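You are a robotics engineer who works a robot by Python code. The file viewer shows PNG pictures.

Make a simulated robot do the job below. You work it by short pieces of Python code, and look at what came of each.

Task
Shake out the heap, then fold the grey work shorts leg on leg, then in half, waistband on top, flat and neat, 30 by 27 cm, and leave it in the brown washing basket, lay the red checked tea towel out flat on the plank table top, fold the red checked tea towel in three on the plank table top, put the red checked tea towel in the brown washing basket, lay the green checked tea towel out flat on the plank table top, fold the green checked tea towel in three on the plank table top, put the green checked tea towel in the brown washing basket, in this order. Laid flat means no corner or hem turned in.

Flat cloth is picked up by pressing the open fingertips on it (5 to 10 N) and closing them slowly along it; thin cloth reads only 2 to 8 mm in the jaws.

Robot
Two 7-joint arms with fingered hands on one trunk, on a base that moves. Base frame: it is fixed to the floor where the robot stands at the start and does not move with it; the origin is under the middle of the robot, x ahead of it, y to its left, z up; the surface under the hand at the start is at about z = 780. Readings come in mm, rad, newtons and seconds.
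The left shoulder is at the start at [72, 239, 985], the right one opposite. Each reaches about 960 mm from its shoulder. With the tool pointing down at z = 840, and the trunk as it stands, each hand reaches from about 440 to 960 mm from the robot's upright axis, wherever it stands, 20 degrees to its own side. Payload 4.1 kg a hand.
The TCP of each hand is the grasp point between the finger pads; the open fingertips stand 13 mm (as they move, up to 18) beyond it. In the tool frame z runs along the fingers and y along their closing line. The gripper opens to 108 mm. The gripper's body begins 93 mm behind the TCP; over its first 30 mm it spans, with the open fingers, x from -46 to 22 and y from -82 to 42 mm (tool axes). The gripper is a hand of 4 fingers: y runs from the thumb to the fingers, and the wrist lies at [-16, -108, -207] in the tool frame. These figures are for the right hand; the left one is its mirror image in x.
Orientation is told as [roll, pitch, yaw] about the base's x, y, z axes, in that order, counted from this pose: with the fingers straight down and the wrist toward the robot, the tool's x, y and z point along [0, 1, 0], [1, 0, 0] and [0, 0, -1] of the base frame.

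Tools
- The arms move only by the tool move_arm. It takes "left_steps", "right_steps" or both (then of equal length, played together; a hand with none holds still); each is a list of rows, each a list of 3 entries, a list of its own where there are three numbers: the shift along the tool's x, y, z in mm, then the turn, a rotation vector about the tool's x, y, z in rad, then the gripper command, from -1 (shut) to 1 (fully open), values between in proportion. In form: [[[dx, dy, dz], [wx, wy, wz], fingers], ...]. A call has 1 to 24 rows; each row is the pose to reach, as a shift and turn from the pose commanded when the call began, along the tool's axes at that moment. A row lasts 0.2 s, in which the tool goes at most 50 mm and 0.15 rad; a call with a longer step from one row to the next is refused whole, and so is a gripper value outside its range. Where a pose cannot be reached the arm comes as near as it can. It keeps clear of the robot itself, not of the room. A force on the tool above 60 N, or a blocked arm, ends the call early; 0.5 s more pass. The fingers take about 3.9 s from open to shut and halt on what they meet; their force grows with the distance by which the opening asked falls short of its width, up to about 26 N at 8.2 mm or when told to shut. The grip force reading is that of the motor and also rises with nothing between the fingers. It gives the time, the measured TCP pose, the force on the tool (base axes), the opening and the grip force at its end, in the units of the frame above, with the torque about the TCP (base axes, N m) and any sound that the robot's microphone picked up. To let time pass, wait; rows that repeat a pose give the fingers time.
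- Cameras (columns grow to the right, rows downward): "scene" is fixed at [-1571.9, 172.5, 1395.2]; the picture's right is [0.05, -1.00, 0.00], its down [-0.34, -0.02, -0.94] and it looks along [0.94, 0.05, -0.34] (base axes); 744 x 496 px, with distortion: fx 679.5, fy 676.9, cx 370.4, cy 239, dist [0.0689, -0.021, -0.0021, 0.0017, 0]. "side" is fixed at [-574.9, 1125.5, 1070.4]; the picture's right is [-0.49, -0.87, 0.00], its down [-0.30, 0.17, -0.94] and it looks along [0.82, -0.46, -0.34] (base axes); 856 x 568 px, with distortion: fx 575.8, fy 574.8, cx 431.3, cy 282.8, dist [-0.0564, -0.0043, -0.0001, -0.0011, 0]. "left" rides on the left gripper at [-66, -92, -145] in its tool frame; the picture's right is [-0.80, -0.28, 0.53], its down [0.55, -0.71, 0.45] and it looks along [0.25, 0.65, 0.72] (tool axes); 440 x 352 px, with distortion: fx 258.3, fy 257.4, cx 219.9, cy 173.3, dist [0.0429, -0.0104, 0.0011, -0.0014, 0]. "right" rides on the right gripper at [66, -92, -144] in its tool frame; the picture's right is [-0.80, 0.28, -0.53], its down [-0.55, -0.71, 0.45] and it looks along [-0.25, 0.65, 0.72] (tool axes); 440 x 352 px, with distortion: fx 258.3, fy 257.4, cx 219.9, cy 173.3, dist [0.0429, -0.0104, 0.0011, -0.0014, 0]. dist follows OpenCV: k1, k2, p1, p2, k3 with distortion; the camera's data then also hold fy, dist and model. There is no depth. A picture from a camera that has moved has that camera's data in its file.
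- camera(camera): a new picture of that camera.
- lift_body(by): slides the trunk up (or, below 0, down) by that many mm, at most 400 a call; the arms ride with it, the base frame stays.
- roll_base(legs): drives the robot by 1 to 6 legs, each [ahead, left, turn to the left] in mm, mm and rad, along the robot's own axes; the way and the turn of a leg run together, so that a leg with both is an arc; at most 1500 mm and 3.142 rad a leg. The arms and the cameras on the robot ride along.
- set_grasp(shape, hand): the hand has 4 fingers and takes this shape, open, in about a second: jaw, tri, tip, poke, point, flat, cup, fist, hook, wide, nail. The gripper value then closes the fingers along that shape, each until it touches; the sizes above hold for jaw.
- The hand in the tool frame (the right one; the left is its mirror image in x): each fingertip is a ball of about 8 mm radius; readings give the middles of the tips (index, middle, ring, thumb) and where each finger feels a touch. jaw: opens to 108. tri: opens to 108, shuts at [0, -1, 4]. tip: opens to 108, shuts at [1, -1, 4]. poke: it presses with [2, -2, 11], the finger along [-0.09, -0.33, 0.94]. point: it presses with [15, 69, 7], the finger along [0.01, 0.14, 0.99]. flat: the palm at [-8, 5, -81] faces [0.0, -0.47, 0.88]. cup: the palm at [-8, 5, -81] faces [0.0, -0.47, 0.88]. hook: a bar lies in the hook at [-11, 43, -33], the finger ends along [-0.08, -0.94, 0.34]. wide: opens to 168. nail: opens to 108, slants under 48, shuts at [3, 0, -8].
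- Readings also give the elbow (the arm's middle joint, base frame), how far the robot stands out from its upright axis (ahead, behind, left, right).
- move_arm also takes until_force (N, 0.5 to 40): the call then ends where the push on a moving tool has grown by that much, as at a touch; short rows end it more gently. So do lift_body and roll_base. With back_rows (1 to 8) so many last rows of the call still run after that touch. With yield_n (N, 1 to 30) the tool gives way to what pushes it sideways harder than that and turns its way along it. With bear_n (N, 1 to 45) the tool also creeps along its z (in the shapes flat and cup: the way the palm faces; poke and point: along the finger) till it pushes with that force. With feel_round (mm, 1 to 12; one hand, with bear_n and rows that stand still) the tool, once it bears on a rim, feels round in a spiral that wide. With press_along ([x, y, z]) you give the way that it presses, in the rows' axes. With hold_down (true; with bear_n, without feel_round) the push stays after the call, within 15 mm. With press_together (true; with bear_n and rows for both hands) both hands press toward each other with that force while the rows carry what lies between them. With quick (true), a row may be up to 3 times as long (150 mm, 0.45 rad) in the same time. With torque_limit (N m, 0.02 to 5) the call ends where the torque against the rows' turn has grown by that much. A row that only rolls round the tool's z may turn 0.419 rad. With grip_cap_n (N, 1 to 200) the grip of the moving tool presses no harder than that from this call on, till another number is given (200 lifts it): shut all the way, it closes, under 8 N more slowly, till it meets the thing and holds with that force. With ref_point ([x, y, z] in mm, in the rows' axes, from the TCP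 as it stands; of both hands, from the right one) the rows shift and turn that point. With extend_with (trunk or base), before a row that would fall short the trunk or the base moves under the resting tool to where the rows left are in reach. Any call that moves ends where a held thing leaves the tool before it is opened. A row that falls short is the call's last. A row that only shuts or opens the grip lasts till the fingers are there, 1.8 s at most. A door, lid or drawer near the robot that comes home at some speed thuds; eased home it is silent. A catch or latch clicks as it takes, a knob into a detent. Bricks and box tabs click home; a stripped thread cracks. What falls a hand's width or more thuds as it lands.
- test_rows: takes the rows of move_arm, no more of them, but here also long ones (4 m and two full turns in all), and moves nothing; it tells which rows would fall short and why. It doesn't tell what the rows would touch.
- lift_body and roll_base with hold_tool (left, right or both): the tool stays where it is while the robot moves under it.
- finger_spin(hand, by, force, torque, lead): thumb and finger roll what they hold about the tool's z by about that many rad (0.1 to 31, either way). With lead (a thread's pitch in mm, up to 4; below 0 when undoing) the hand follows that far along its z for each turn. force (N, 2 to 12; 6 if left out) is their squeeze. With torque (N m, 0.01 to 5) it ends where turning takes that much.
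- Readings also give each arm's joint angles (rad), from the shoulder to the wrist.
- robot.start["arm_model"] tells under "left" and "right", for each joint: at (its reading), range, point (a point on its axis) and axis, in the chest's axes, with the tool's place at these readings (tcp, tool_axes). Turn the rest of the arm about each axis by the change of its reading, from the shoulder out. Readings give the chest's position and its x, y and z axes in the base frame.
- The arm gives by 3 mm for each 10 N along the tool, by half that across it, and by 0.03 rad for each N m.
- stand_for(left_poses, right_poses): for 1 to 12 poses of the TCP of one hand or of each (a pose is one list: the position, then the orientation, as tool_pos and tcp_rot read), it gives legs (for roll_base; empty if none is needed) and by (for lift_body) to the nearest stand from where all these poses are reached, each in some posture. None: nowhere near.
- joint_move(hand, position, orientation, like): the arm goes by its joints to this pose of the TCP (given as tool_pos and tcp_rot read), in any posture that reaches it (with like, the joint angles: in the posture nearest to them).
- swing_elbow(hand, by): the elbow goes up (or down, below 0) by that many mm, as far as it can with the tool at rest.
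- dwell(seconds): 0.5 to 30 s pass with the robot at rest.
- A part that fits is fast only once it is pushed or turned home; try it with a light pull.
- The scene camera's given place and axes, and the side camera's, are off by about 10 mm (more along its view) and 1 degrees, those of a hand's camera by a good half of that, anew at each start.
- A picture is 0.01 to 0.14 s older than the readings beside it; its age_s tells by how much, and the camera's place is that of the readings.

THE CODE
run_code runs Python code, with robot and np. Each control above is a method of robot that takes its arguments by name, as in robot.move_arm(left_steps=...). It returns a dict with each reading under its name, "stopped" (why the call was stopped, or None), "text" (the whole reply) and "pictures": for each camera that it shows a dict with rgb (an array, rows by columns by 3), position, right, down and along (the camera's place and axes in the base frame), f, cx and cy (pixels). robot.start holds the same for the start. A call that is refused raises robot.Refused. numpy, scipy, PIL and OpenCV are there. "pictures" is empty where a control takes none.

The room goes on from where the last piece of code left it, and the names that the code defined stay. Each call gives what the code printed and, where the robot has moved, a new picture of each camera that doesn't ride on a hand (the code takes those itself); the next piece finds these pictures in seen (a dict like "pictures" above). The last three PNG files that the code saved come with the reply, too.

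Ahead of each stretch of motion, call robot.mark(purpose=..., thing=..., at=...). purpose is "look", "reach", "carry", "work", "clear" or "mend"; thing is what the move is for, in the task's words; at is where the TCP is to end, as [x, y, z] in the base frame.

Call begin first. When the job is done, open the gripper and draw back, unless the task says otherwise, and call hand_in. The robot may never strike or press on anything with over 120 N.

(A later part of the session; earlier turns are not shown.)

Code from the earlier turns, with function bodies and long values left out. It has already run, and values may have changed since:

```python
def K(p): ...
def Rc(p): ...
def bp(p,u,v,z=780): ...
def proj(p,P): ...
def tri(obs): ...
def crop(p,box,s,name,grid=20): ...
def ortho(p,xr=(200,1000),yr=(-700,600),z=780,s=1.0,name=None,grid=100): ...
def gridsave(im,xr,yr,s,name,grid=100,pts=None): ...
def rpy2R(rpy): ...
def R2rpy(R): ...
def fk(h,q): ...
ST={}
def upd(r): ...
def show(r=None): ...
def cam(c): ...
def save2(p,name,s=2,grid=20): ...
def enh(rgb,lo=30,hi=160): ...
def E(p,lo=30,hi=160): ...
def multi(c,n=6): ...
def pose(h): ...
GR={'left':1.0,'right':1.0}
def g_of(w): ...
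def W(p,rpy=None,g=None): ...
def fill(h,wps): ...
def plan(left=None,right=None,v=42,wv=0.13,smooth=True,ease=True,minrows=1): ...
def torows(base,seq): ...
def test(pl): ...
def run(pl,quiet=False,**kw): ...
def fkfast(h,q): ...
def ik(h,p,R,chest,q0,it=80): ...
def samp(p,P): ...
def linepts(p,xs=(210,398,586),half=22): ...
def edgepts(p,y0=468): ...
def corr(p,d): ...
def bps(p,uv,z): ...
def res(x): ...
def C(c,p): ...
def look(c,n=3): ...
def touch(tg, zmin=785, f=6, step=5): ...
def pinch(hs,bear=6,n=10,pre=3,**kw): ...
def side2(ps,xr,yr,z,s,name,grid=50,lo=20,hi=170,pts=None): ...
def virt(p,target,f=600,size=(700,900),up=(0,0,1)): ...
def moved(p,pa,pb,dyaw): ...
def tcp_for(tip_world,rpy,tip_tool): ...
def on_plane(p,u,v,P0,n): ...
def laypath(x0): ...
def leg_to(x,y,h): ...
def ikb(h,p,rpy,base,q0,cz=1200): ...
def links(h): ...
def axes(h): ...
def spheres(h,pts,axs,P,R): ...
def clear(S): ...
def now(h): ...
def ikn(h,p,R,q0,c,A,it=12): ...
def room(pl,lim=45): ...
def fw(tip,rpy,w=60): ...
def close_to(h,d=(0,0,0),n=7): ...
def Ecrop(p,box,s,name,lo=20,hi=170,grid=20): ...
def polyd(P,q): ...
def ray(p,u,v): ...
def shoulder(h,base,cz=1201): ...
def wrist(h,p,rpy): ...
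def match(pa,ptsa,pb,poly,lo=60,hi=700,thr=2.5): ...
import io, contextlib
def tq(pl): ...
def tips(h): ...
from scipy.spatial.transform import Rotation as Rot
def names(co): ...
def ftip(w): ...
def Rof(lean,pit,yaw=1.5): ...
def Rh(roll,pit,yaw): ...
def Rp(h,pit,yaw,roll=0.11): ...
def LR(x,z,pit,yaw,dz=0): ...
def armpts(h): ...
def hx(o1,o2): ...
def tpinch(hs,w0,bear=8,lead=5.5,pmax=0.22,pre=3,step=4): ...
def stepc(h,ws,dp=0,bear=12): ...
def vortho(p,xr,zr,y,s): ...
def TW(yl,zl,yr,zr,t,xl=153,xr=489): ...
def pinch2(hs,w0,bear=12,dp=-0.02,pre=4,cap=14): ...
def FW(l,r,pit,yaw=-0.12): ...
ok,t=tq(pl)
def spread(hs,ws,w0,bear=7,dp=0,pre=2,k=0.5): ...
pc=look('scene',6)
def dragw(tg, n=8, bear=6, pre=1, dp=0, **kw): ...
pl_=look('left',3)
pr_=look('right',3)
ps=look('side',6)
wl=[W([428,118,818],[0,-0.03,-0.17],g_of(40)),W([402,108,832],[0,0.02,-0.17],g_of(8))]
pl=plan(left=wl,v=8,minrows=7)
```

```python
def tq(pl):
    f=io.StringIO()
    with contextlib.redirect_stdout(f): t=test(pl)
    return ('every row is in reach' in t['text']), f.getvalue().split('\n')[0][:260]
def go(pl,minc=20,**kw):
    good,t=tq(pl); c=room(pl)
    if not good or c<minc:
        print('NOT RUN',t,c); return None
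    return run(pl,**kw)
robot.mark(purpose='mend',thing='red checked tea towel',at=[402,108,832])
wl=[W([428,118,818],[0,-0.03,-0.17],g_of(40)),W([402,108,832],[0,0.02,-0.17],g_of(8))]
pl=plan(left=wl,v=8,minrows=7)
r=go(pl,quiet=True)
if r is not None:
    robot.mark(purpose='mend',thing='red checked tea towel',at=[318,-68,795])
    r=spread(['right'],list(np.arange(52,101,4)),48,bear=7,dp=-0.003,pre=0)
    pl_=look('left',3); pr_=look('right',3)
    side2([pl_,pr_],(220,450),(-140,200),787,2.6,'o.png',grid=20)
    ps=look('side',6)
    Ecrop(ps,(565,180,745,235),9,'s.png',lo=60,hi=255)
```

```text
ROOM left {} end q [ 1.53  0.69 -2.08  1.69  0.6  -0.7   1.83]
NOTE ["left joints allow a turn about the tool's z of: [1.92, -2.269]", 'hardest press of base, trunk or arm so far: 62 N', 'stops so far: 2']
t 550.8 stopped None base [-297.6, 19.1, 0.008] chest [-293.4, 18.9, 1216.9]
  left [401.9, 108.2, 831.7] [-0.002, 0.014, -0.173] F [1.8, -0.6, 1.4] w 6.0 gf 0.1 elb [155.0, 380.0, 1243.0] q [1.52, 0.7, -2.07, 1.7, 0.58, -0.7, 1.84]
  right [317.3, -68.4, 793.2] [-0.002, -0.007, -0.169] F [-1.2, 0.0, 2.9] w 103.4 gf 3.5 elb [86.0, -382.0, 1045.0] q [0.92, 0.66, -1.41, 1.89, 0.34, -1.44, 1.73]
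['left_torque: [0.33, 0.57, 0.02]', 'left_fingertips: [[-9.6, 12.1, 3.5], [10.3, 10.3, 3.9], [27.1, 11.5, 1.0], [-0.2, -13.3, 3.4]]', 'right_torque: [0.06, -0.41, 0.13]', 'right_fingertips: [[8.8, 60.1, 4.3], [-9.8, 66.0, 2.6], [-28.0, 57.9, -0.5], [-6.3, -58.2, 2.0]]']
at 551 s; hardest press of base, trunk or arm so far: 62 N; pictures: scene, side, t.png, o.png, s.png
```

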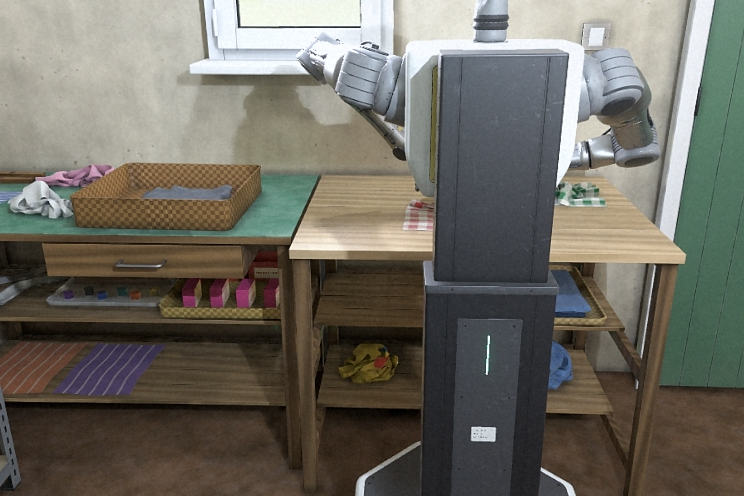

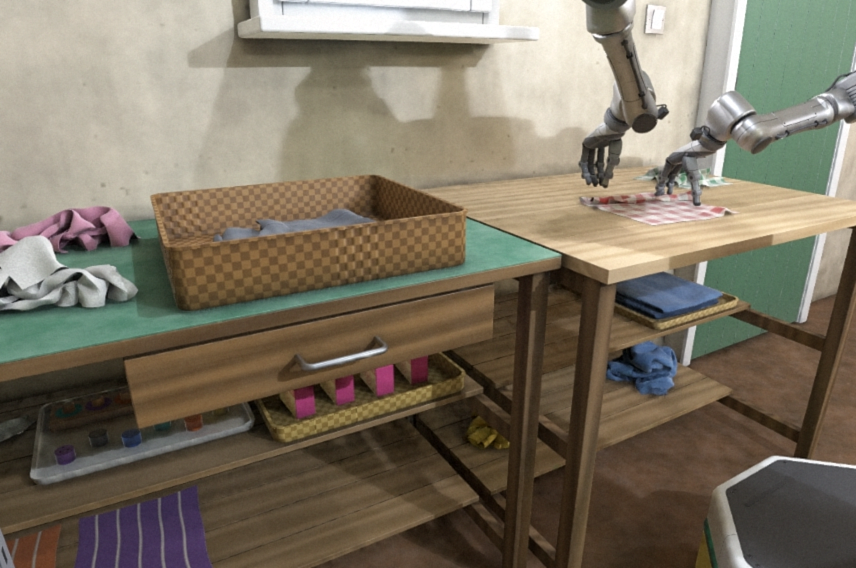

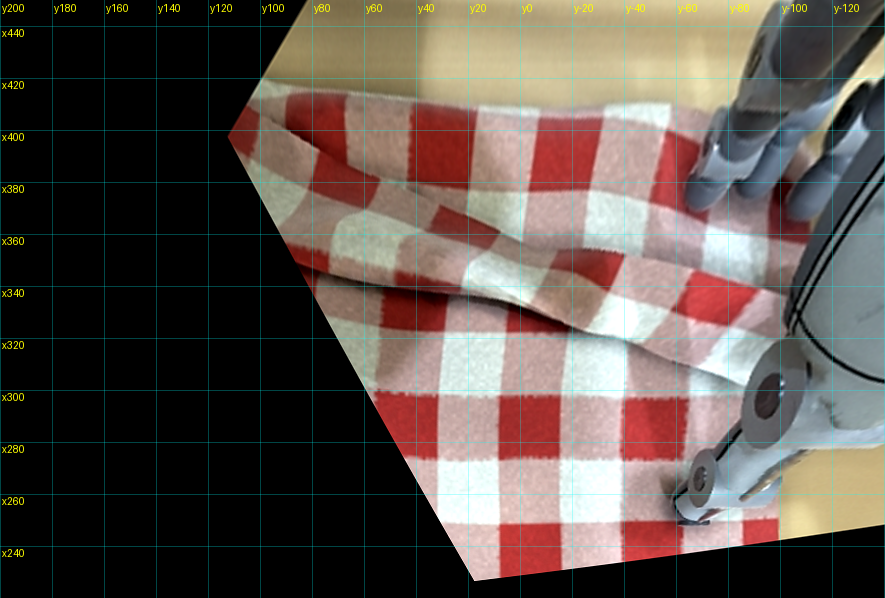

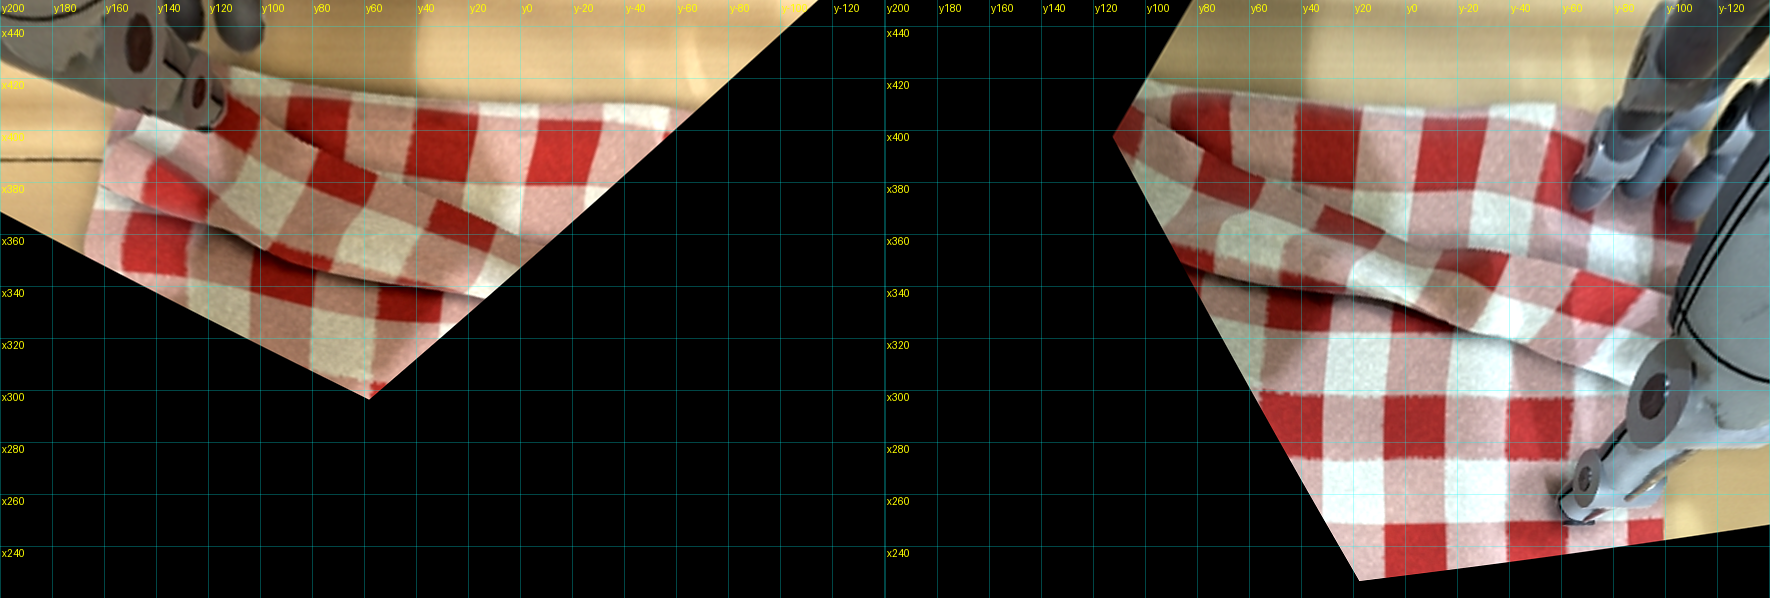

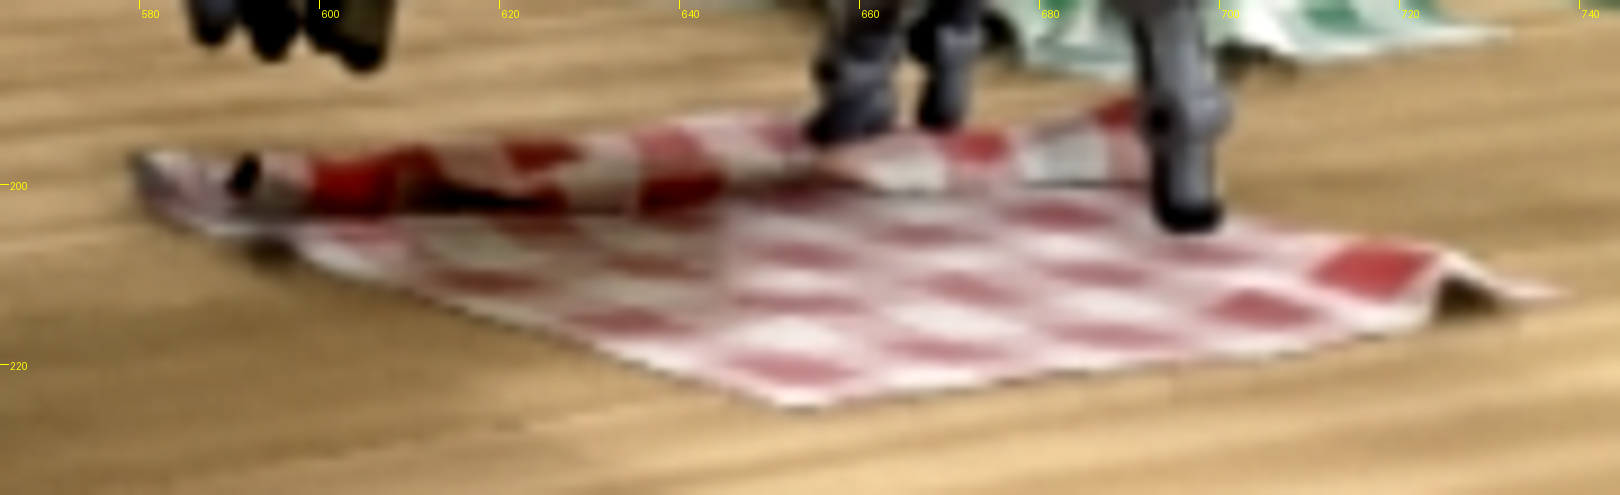

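```python
pl_=look('left',5); pr_=look('right',5)
Ecrop(pl_,(170,60,440,330),4,'l.png',lo=20,hi=190); Ecrop(pr_,(0,60,320,352),3,'r.png',lo=20,hi=200)
Ecrop(ps,(640,180,720,215),16,'s.png',lo=60,hi=255,grid=10)
```

```text
at 551 s; hardest press of base, trunk or arm so far: 62 N; pictures: l.png, r.png, s.png
```

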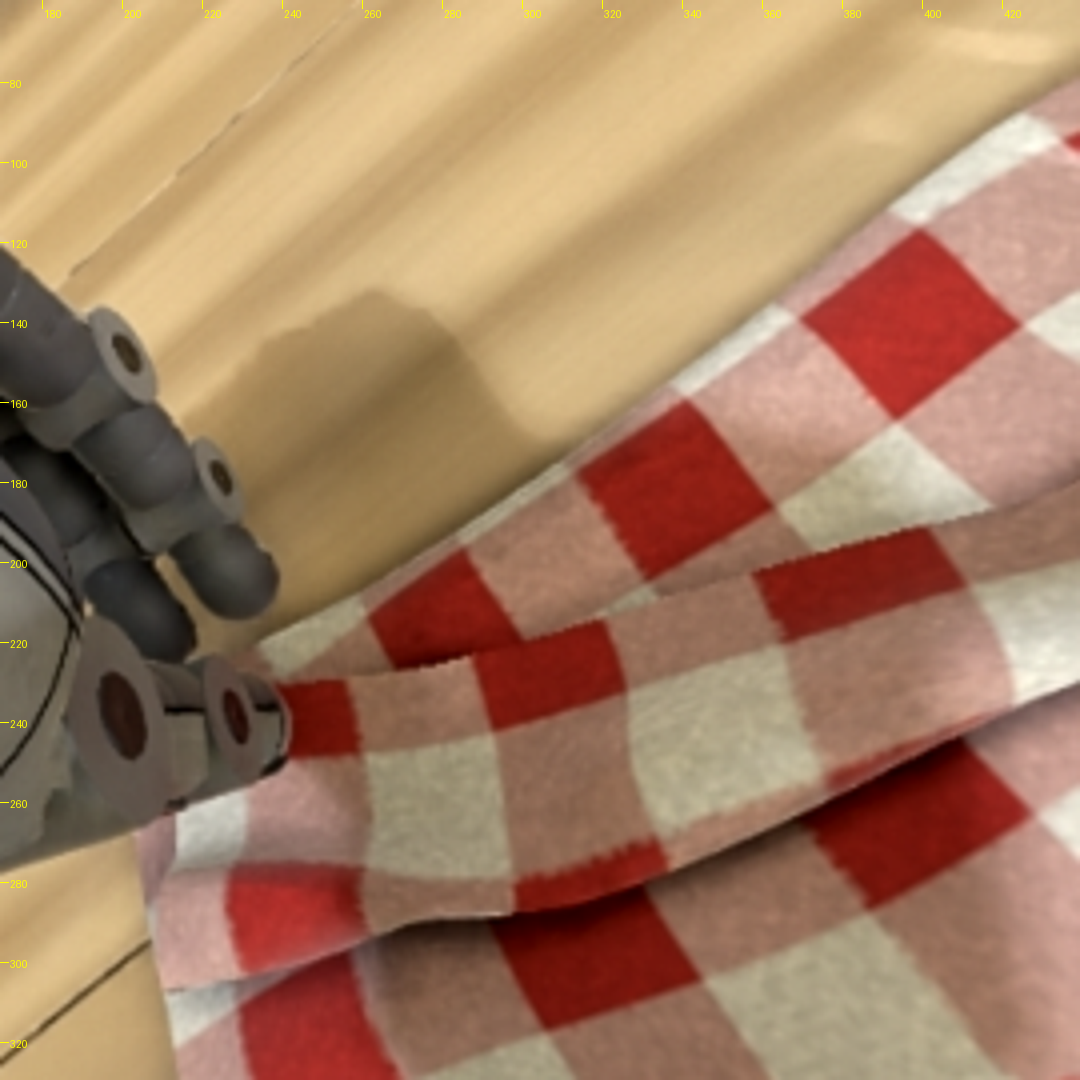

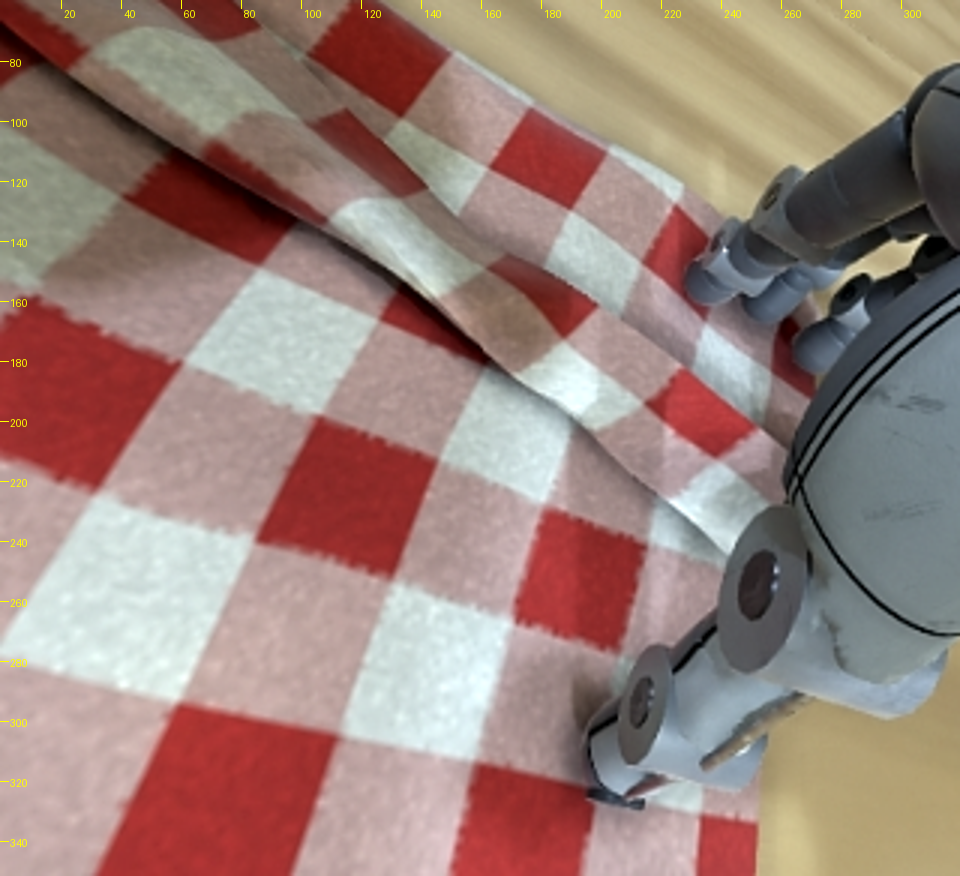

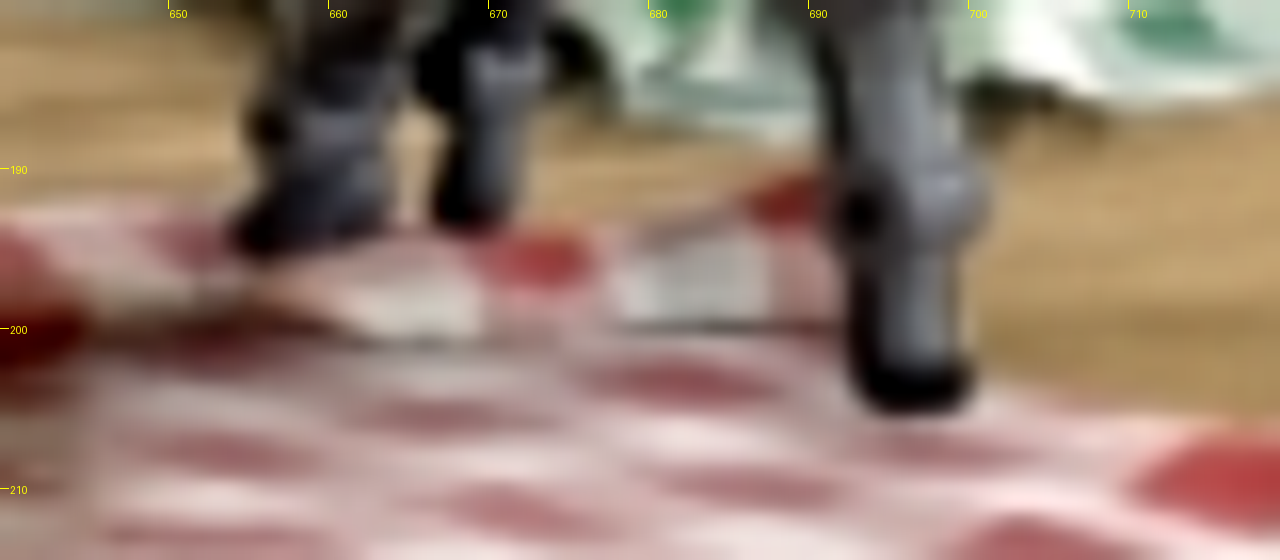

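```python
def tipW(xy,z,w,pit,yaw,roll=0.0,off=None):
    R_=Rh(roll,pit,yaw); o=np.array([0,w/2+8,4.]) if off is None else np.array(off,float)
    return W(np.r_[xy,z]-R_@o,R_,g_of(w))
p0=pose('right')[0].copy(); uh=np.array([np.cos(-0.17),np.sin(-0.17)])
wr=[tipW(p0[:2]+uh*a,z,w,th,-0.17) for a,z,w,th in [(48,793.5,86,0.07),(32,793.5,68,0.15),(16,796,54,0.2),(0,803,46,0.2),(-18,802,46,0.2),(-30,794,46,0.2)]]
print([np.round(w[0]) for w in wr])
robot.mark(purpose='mend',thing='red checked tea towel',at=[float(x) for x in wr[-1][0]])
pl=plan(right=wr,v=5.0,wv=0.03)
print(len(pl['right']))
r=go(pl)
pl_=look('left',3); pr_=look('right',3)
side2([pl_,pr_],(200,450),(-140,200),787,2.6,'o.png',grid=20)
ps=look('side',6)
Ecrop(ps,(565,180,745,235),9,'s.png',lo=60,hi=255)
```

```text
[array([315., -68., 801.]), array([308., -67., 804.]), array([300., -65., 807.]), array([288., -63., 813.]), array([270., -60., 812.]), array([259., -58., 804.])]
18
ROOM right {} end q [ 0.92  0.67 -1.36  2.01  0.57 -1.53  1.72]
t 554.7 stopped None base [-297.6, 19.1, 0.008] chest [-293.0, 18.8, 1216.3]
  left [402.1, 108.1, 831.5] [-0.002, 0.016, -0.173] F [1.0, -0.7, 1.9] w 6.0 gf 0.1 elb [155.0, 380.0, 1243.0] q [1.53, 0.7, -2.07, 1.7, 0.58, -0.7, 1.84]
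  right [258.6, -58.2, 802.7] [0.0, 0.203, -0.171] F [1.0, -2.1, 2.2] w 45.9 gf 0.0 elb [86.0, -388.0, 1050.0] q [0.92, 0.68, -1.36, 2.02, 0.57, -1.54, 1.72]
NOTE ["right joints allow a turn about the tool's z of: [0.873, -3.84]", 'hardest press of base, trunk or arm so far: 62 N', 'stops so far: 2']
at 555 s; hardest press of base, trunk or arm so far: 62 N; pictures: scene, side, t.png, o.png, s.png
```

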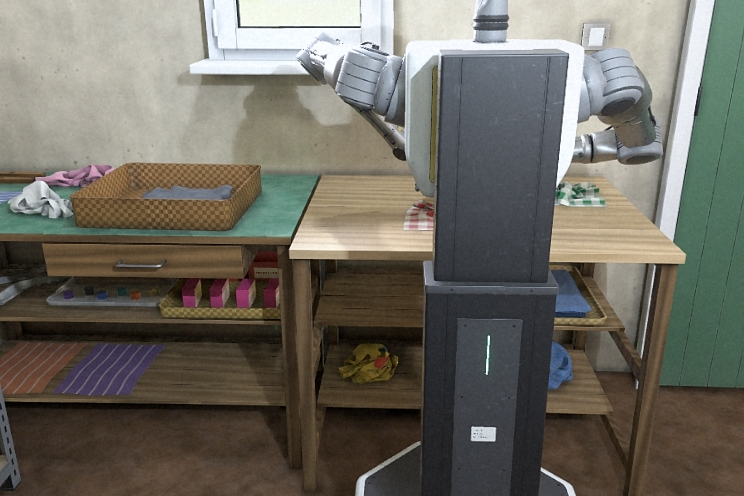

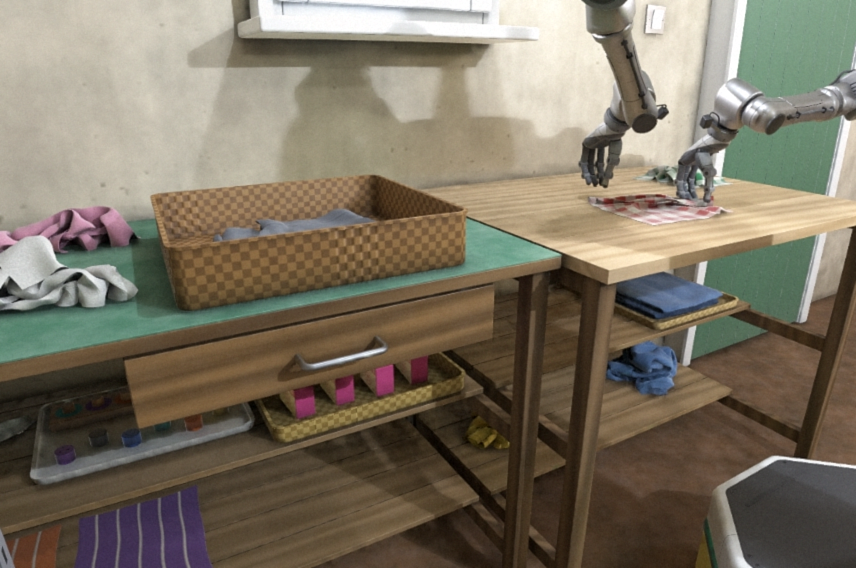

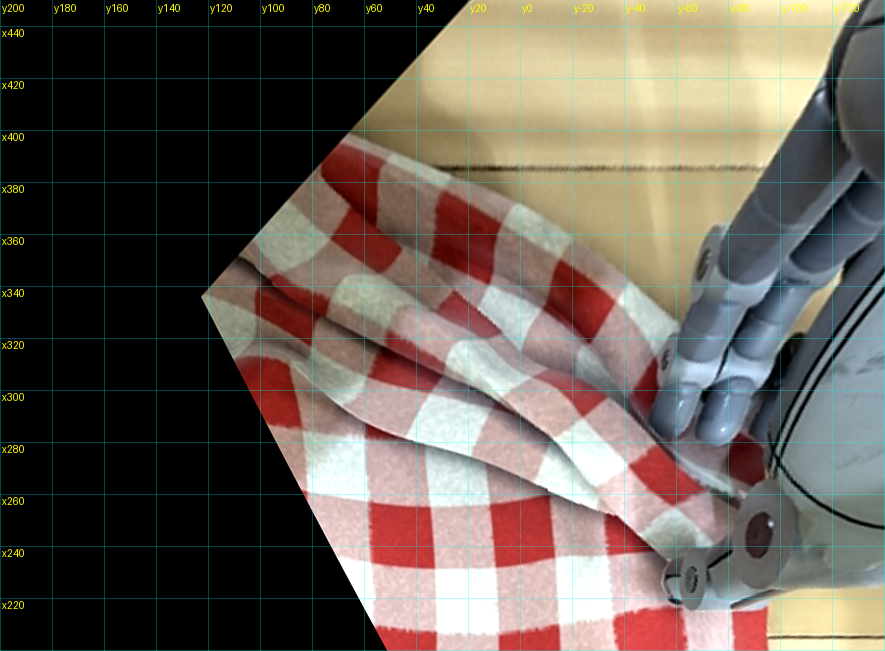

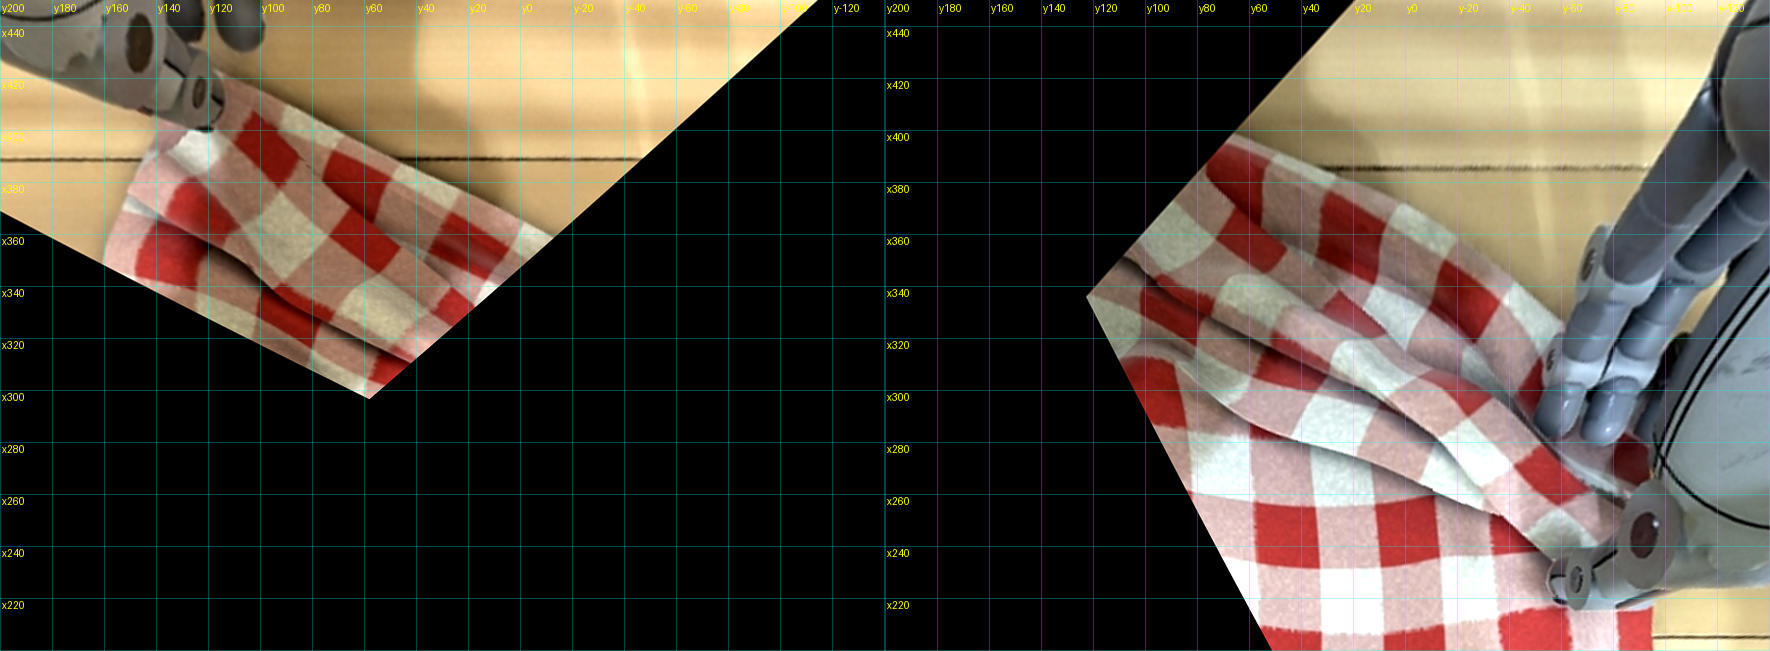

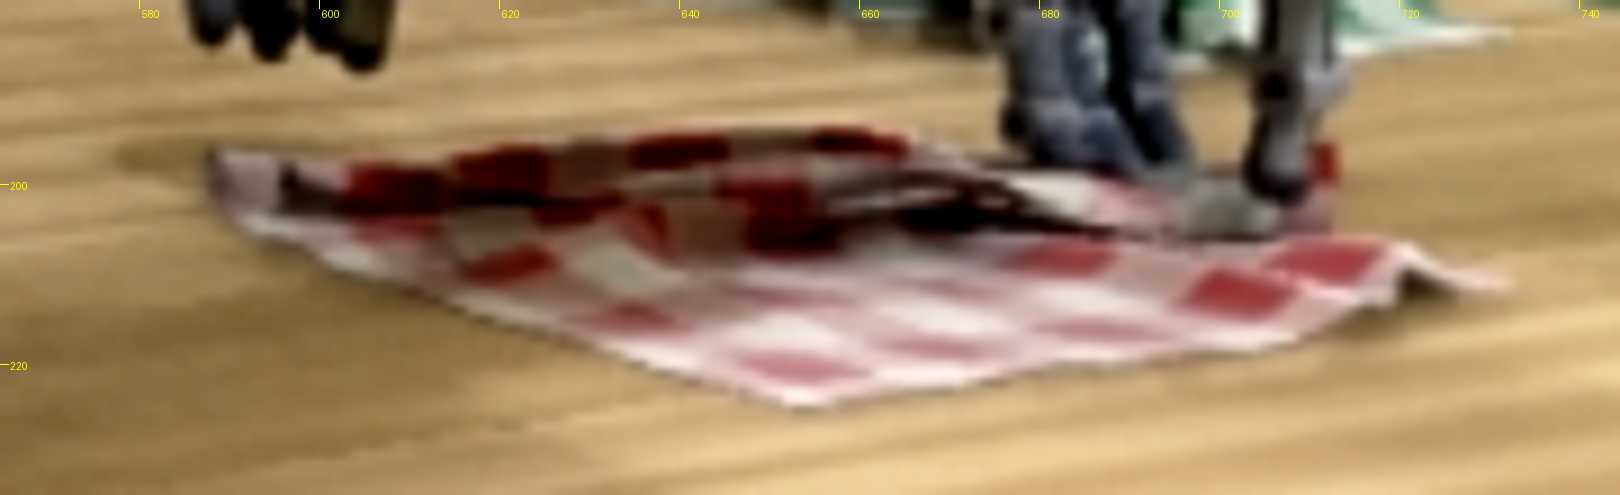

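```python
robot.mark(purpose='mend',thing='red checked tea towel',at=[350,-74,798])
r=dragw({'right':(92*np.cos(-0.17),92*np.sin(-0.17))},n=12,bear=6,pre=3,dp=-0.08)
pl_=look('left',3); pr_=look('right',3)
side2([pl_,pr_],(200,450),(-140,200),787,2.6,'o.png',grid=20)
ps=look('side',6)
Ecrop(ps,(565,180,745,235),9,'s.png',lo=60,hi=255)
```

```text
t 558.2 stopped None base [-297.6, 19.1, 0.008] chest [-293.9, 19.0, 1216.3]
  left [401.7, 108.3, 831.7] [-0.002, 0.014, -0.173] F [1.0, -0.8, 1.9] w 6.0 gf 0.0 elb [155.0, 380.0, 1243.0] q [1.53, 0.7, -2.07, 1.7, 0.59, -0.7, 1.84]
  right [347.3, -73.2, 800.1] [-0.003, 0.119, -0.168] F [-3.4, -0.5, 7.8] w 46.4 gf 0.1 elb [99.0, -374.0, 1059.0] q [0.96, 0.65, -1.33, 1.78, 0.55, -1.39, 1.59]
at 558 s; hardest press of base, trunk or arm so far: 62 N; pictures: scene, side, t.png, o.png, s.png
```

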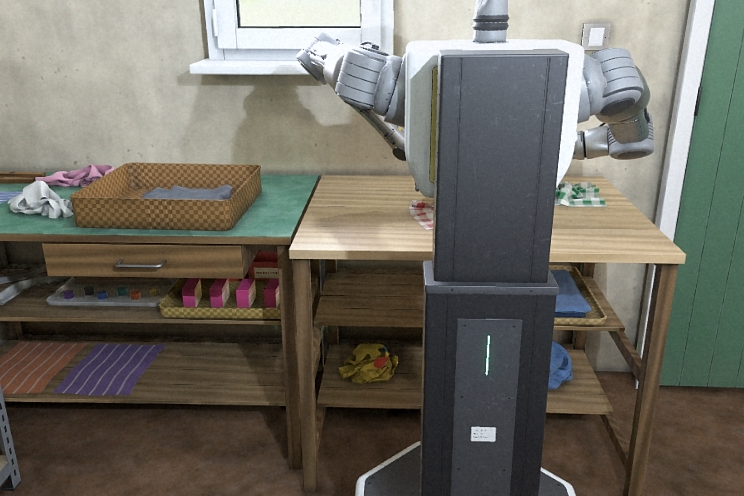

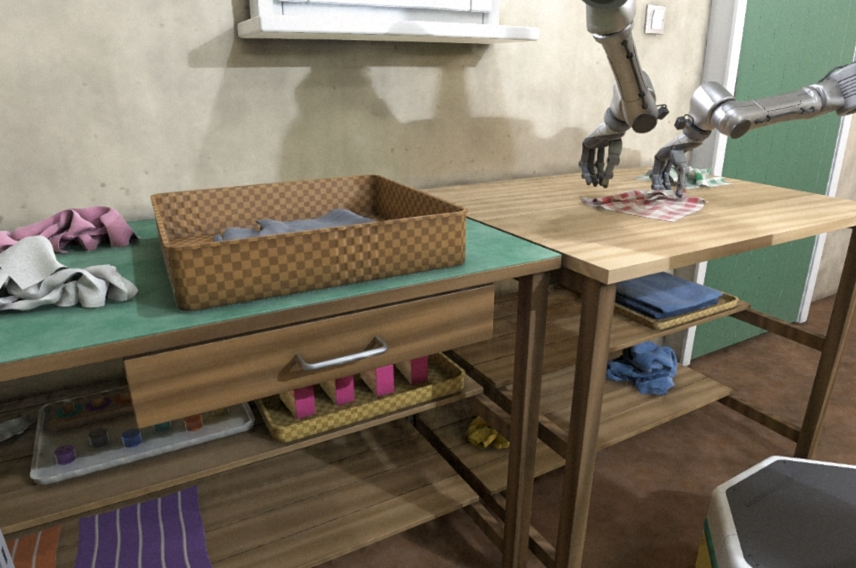

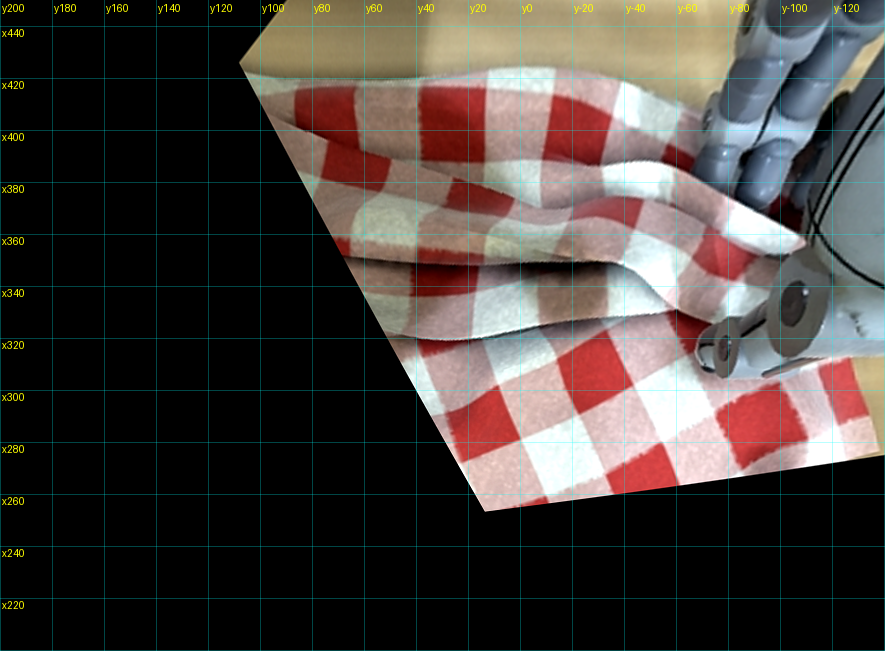

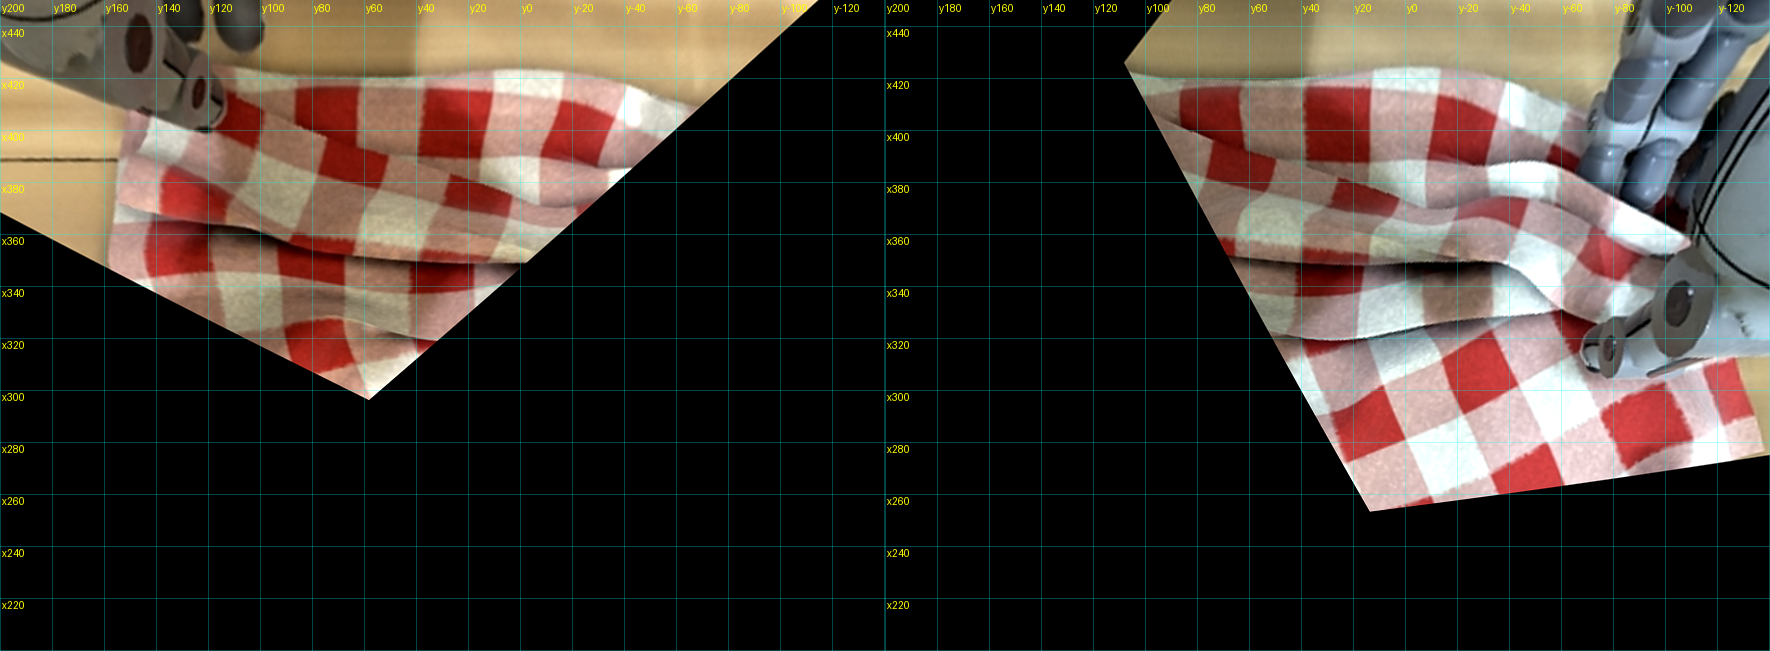

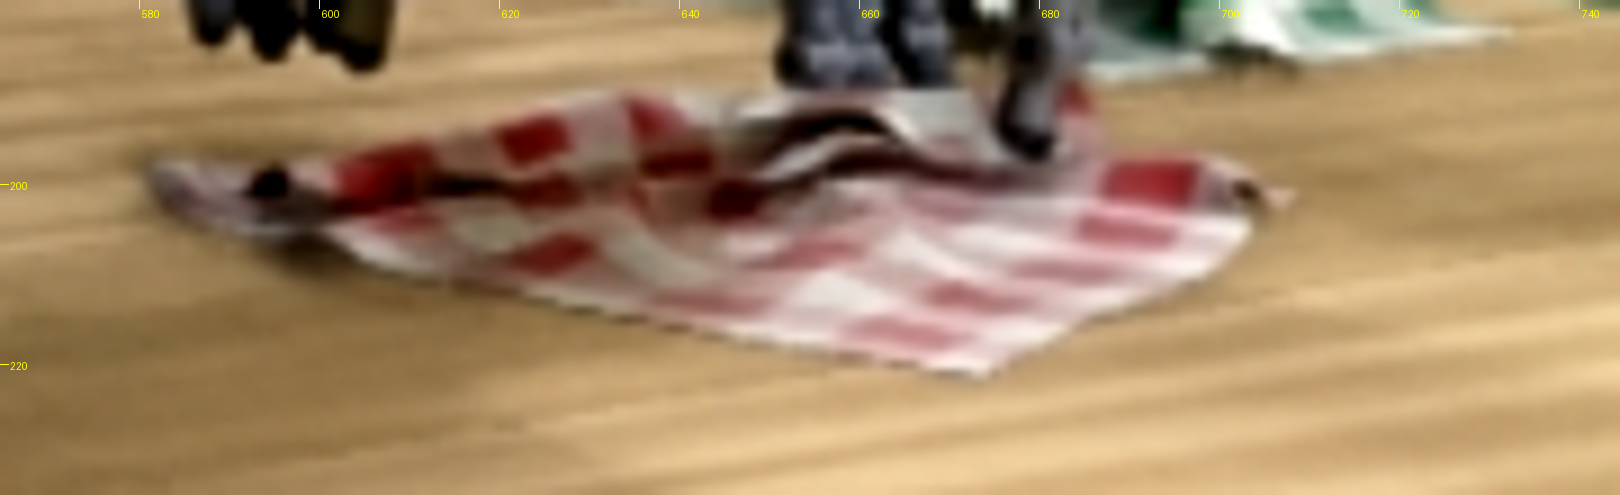

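```python
pc=look('scene',6)
for u,v in [(673.5,221.3),(709,201.5),(703,204),(600,205)]: print((u,v),bp(ps,u,v,783).round())
for u,v in [(650,225.5),(739,213.5)]: print('earlier',(u,v),bp(ps,u,v,783).round())
side2([ps],(120,460),(-220,240),783,2.2,'o.png',grid=20,lo=60,hi=255)
Ecrop(pc,(395,185,445,240),14,'c.png',lo=40,hi=255)
```

```text
(673.5, 221.3) [196. 104. 783.]
(709, 201.5) [ 291. -148.  783.]
(703, 204) [ 279. -108.  783.]
(600, 205) [389. 125. 783.]
earlier (650, 225.5) [195. 178. 783.]
earlier (739, 213.5) [174. -94. 783.]
at 558 s; hardest press of base, trunk or arm so far: 62 N; pictures: t.png, o.png, c.png
```

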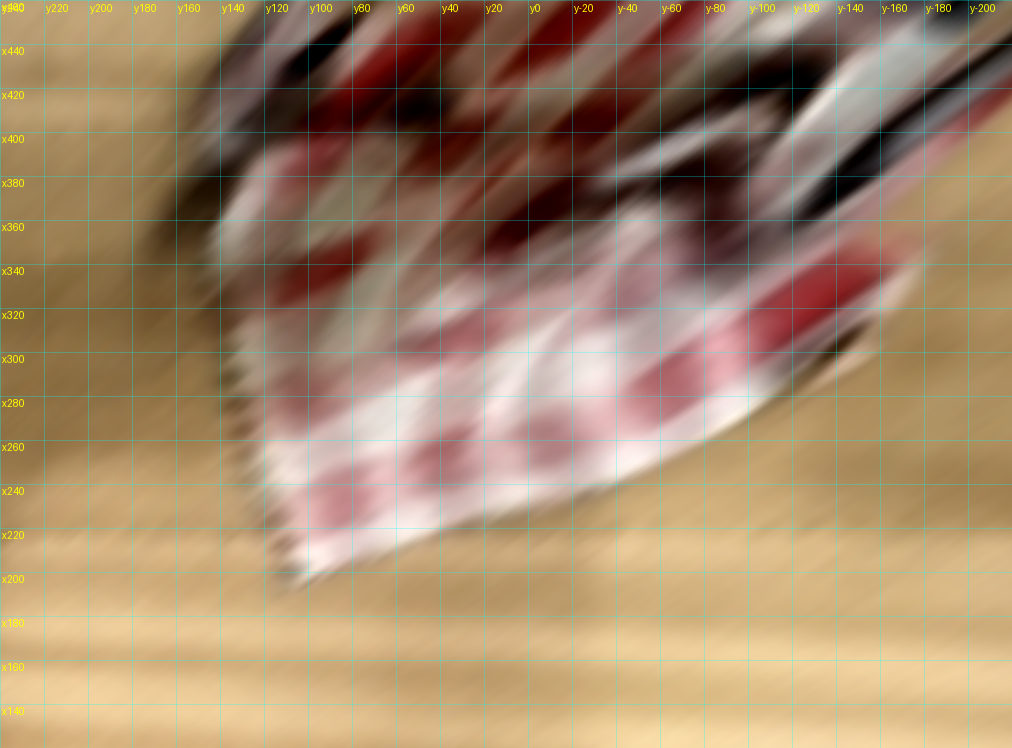

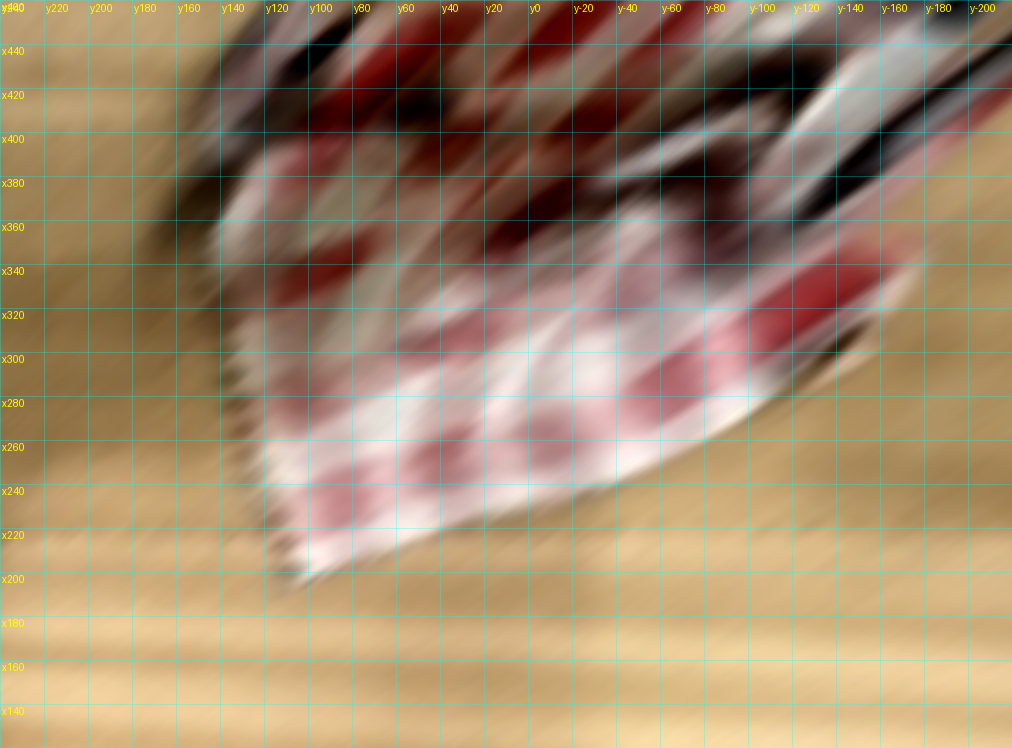

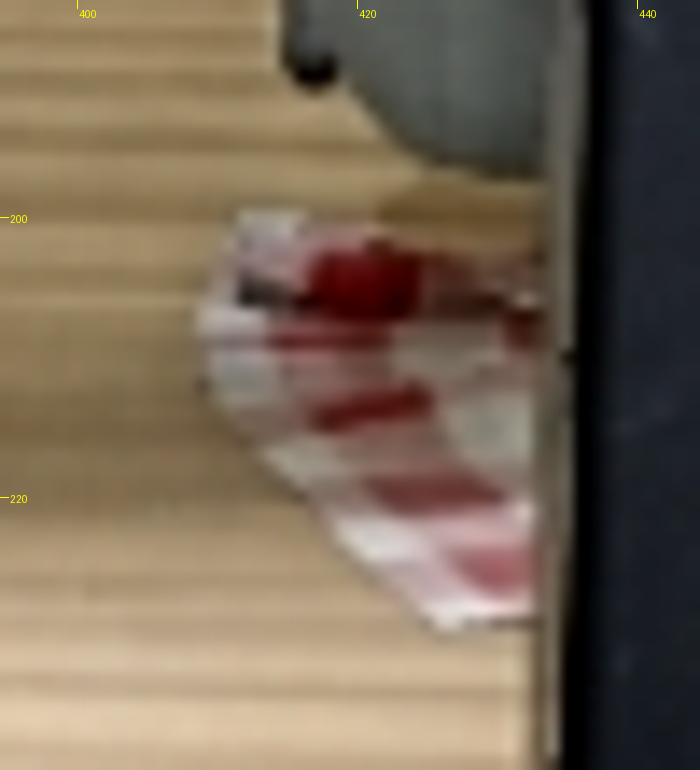

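```python
robot.mark(purpose='mend',thing='red checked tea towel',at=[218,97,850])
wl=[W([385,110,860],[0,0,-0.12],g_of(18)),W([300,108,875],[0,-0.022,0.12],g_of(36)),W([214,98,860],[0,-0.022,0.33],g_of(46))]
wr=[W([347,-75,838],[0,0.08,-0.12],g_of(46)),W([322,-92,868],[0,0.0,0.12],g_of(46)),W([286,-104,860],[0,-0.022,0.36],g_of(46))]
pl=plan(left=wl,right=wr,v=28,wv=0.1)
r=go(pl)
if r is not None:
    pl_=look('left',3); pr_=look('right',3)
    side2([pl_,pr_],(140,450),(-190,200),784,2.2,'o.png',grid=20)
    ps=look('side',6)
    Ecrop(ps,(565,170,745,235),8,'s.png',lo=60,hi=255)
```

```text
ROOM left {} end q [ 1.51  0.67 -2.02  2.3   0.62 -1.53  2.53]
ROOM right {} end q [ 0.93  0.95 -1.36  2.14  0.44 -1.1   1.27]
t 561.2 stopped None base [-297.6, 19.1, 0.008] chest [-293.4, 18.1, 1215.0]
  left [214.8, 97.1, 860.4] [0.003, -0.023, 0.33] F [1.0, -0.8, 0.5] w 42.2 gf 0.0 elb [159.0, 367.0, 1234.0] q [1.52, 0.66, -2.01, 2.3, 0.63, -1.54, 2.54]
  right [286.9, -104.5, 857.0] [0.009, -0.017, 0.356] F [0.4, -0.6, 0.1] w 46.1 gf 0.1 elb [52.0, -471.0, 1104.0] q [0.92, 0.95, -1.36, 2.14, 0.44, -1.1, 1.28]
NOTE ["left joints allow a turn about the tool's z of: [6.283, -0.698]", "right joints allow a turn about the tool's z of: [0.873, -0.873]", 'hardest press of base, trunk or arm so far: 62 N', 'stops so far: 2']
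at 561 s; hardest press of base, trunk or arm so far: 62 N; pictures: scene, side, t.png, o.png, s.png
```

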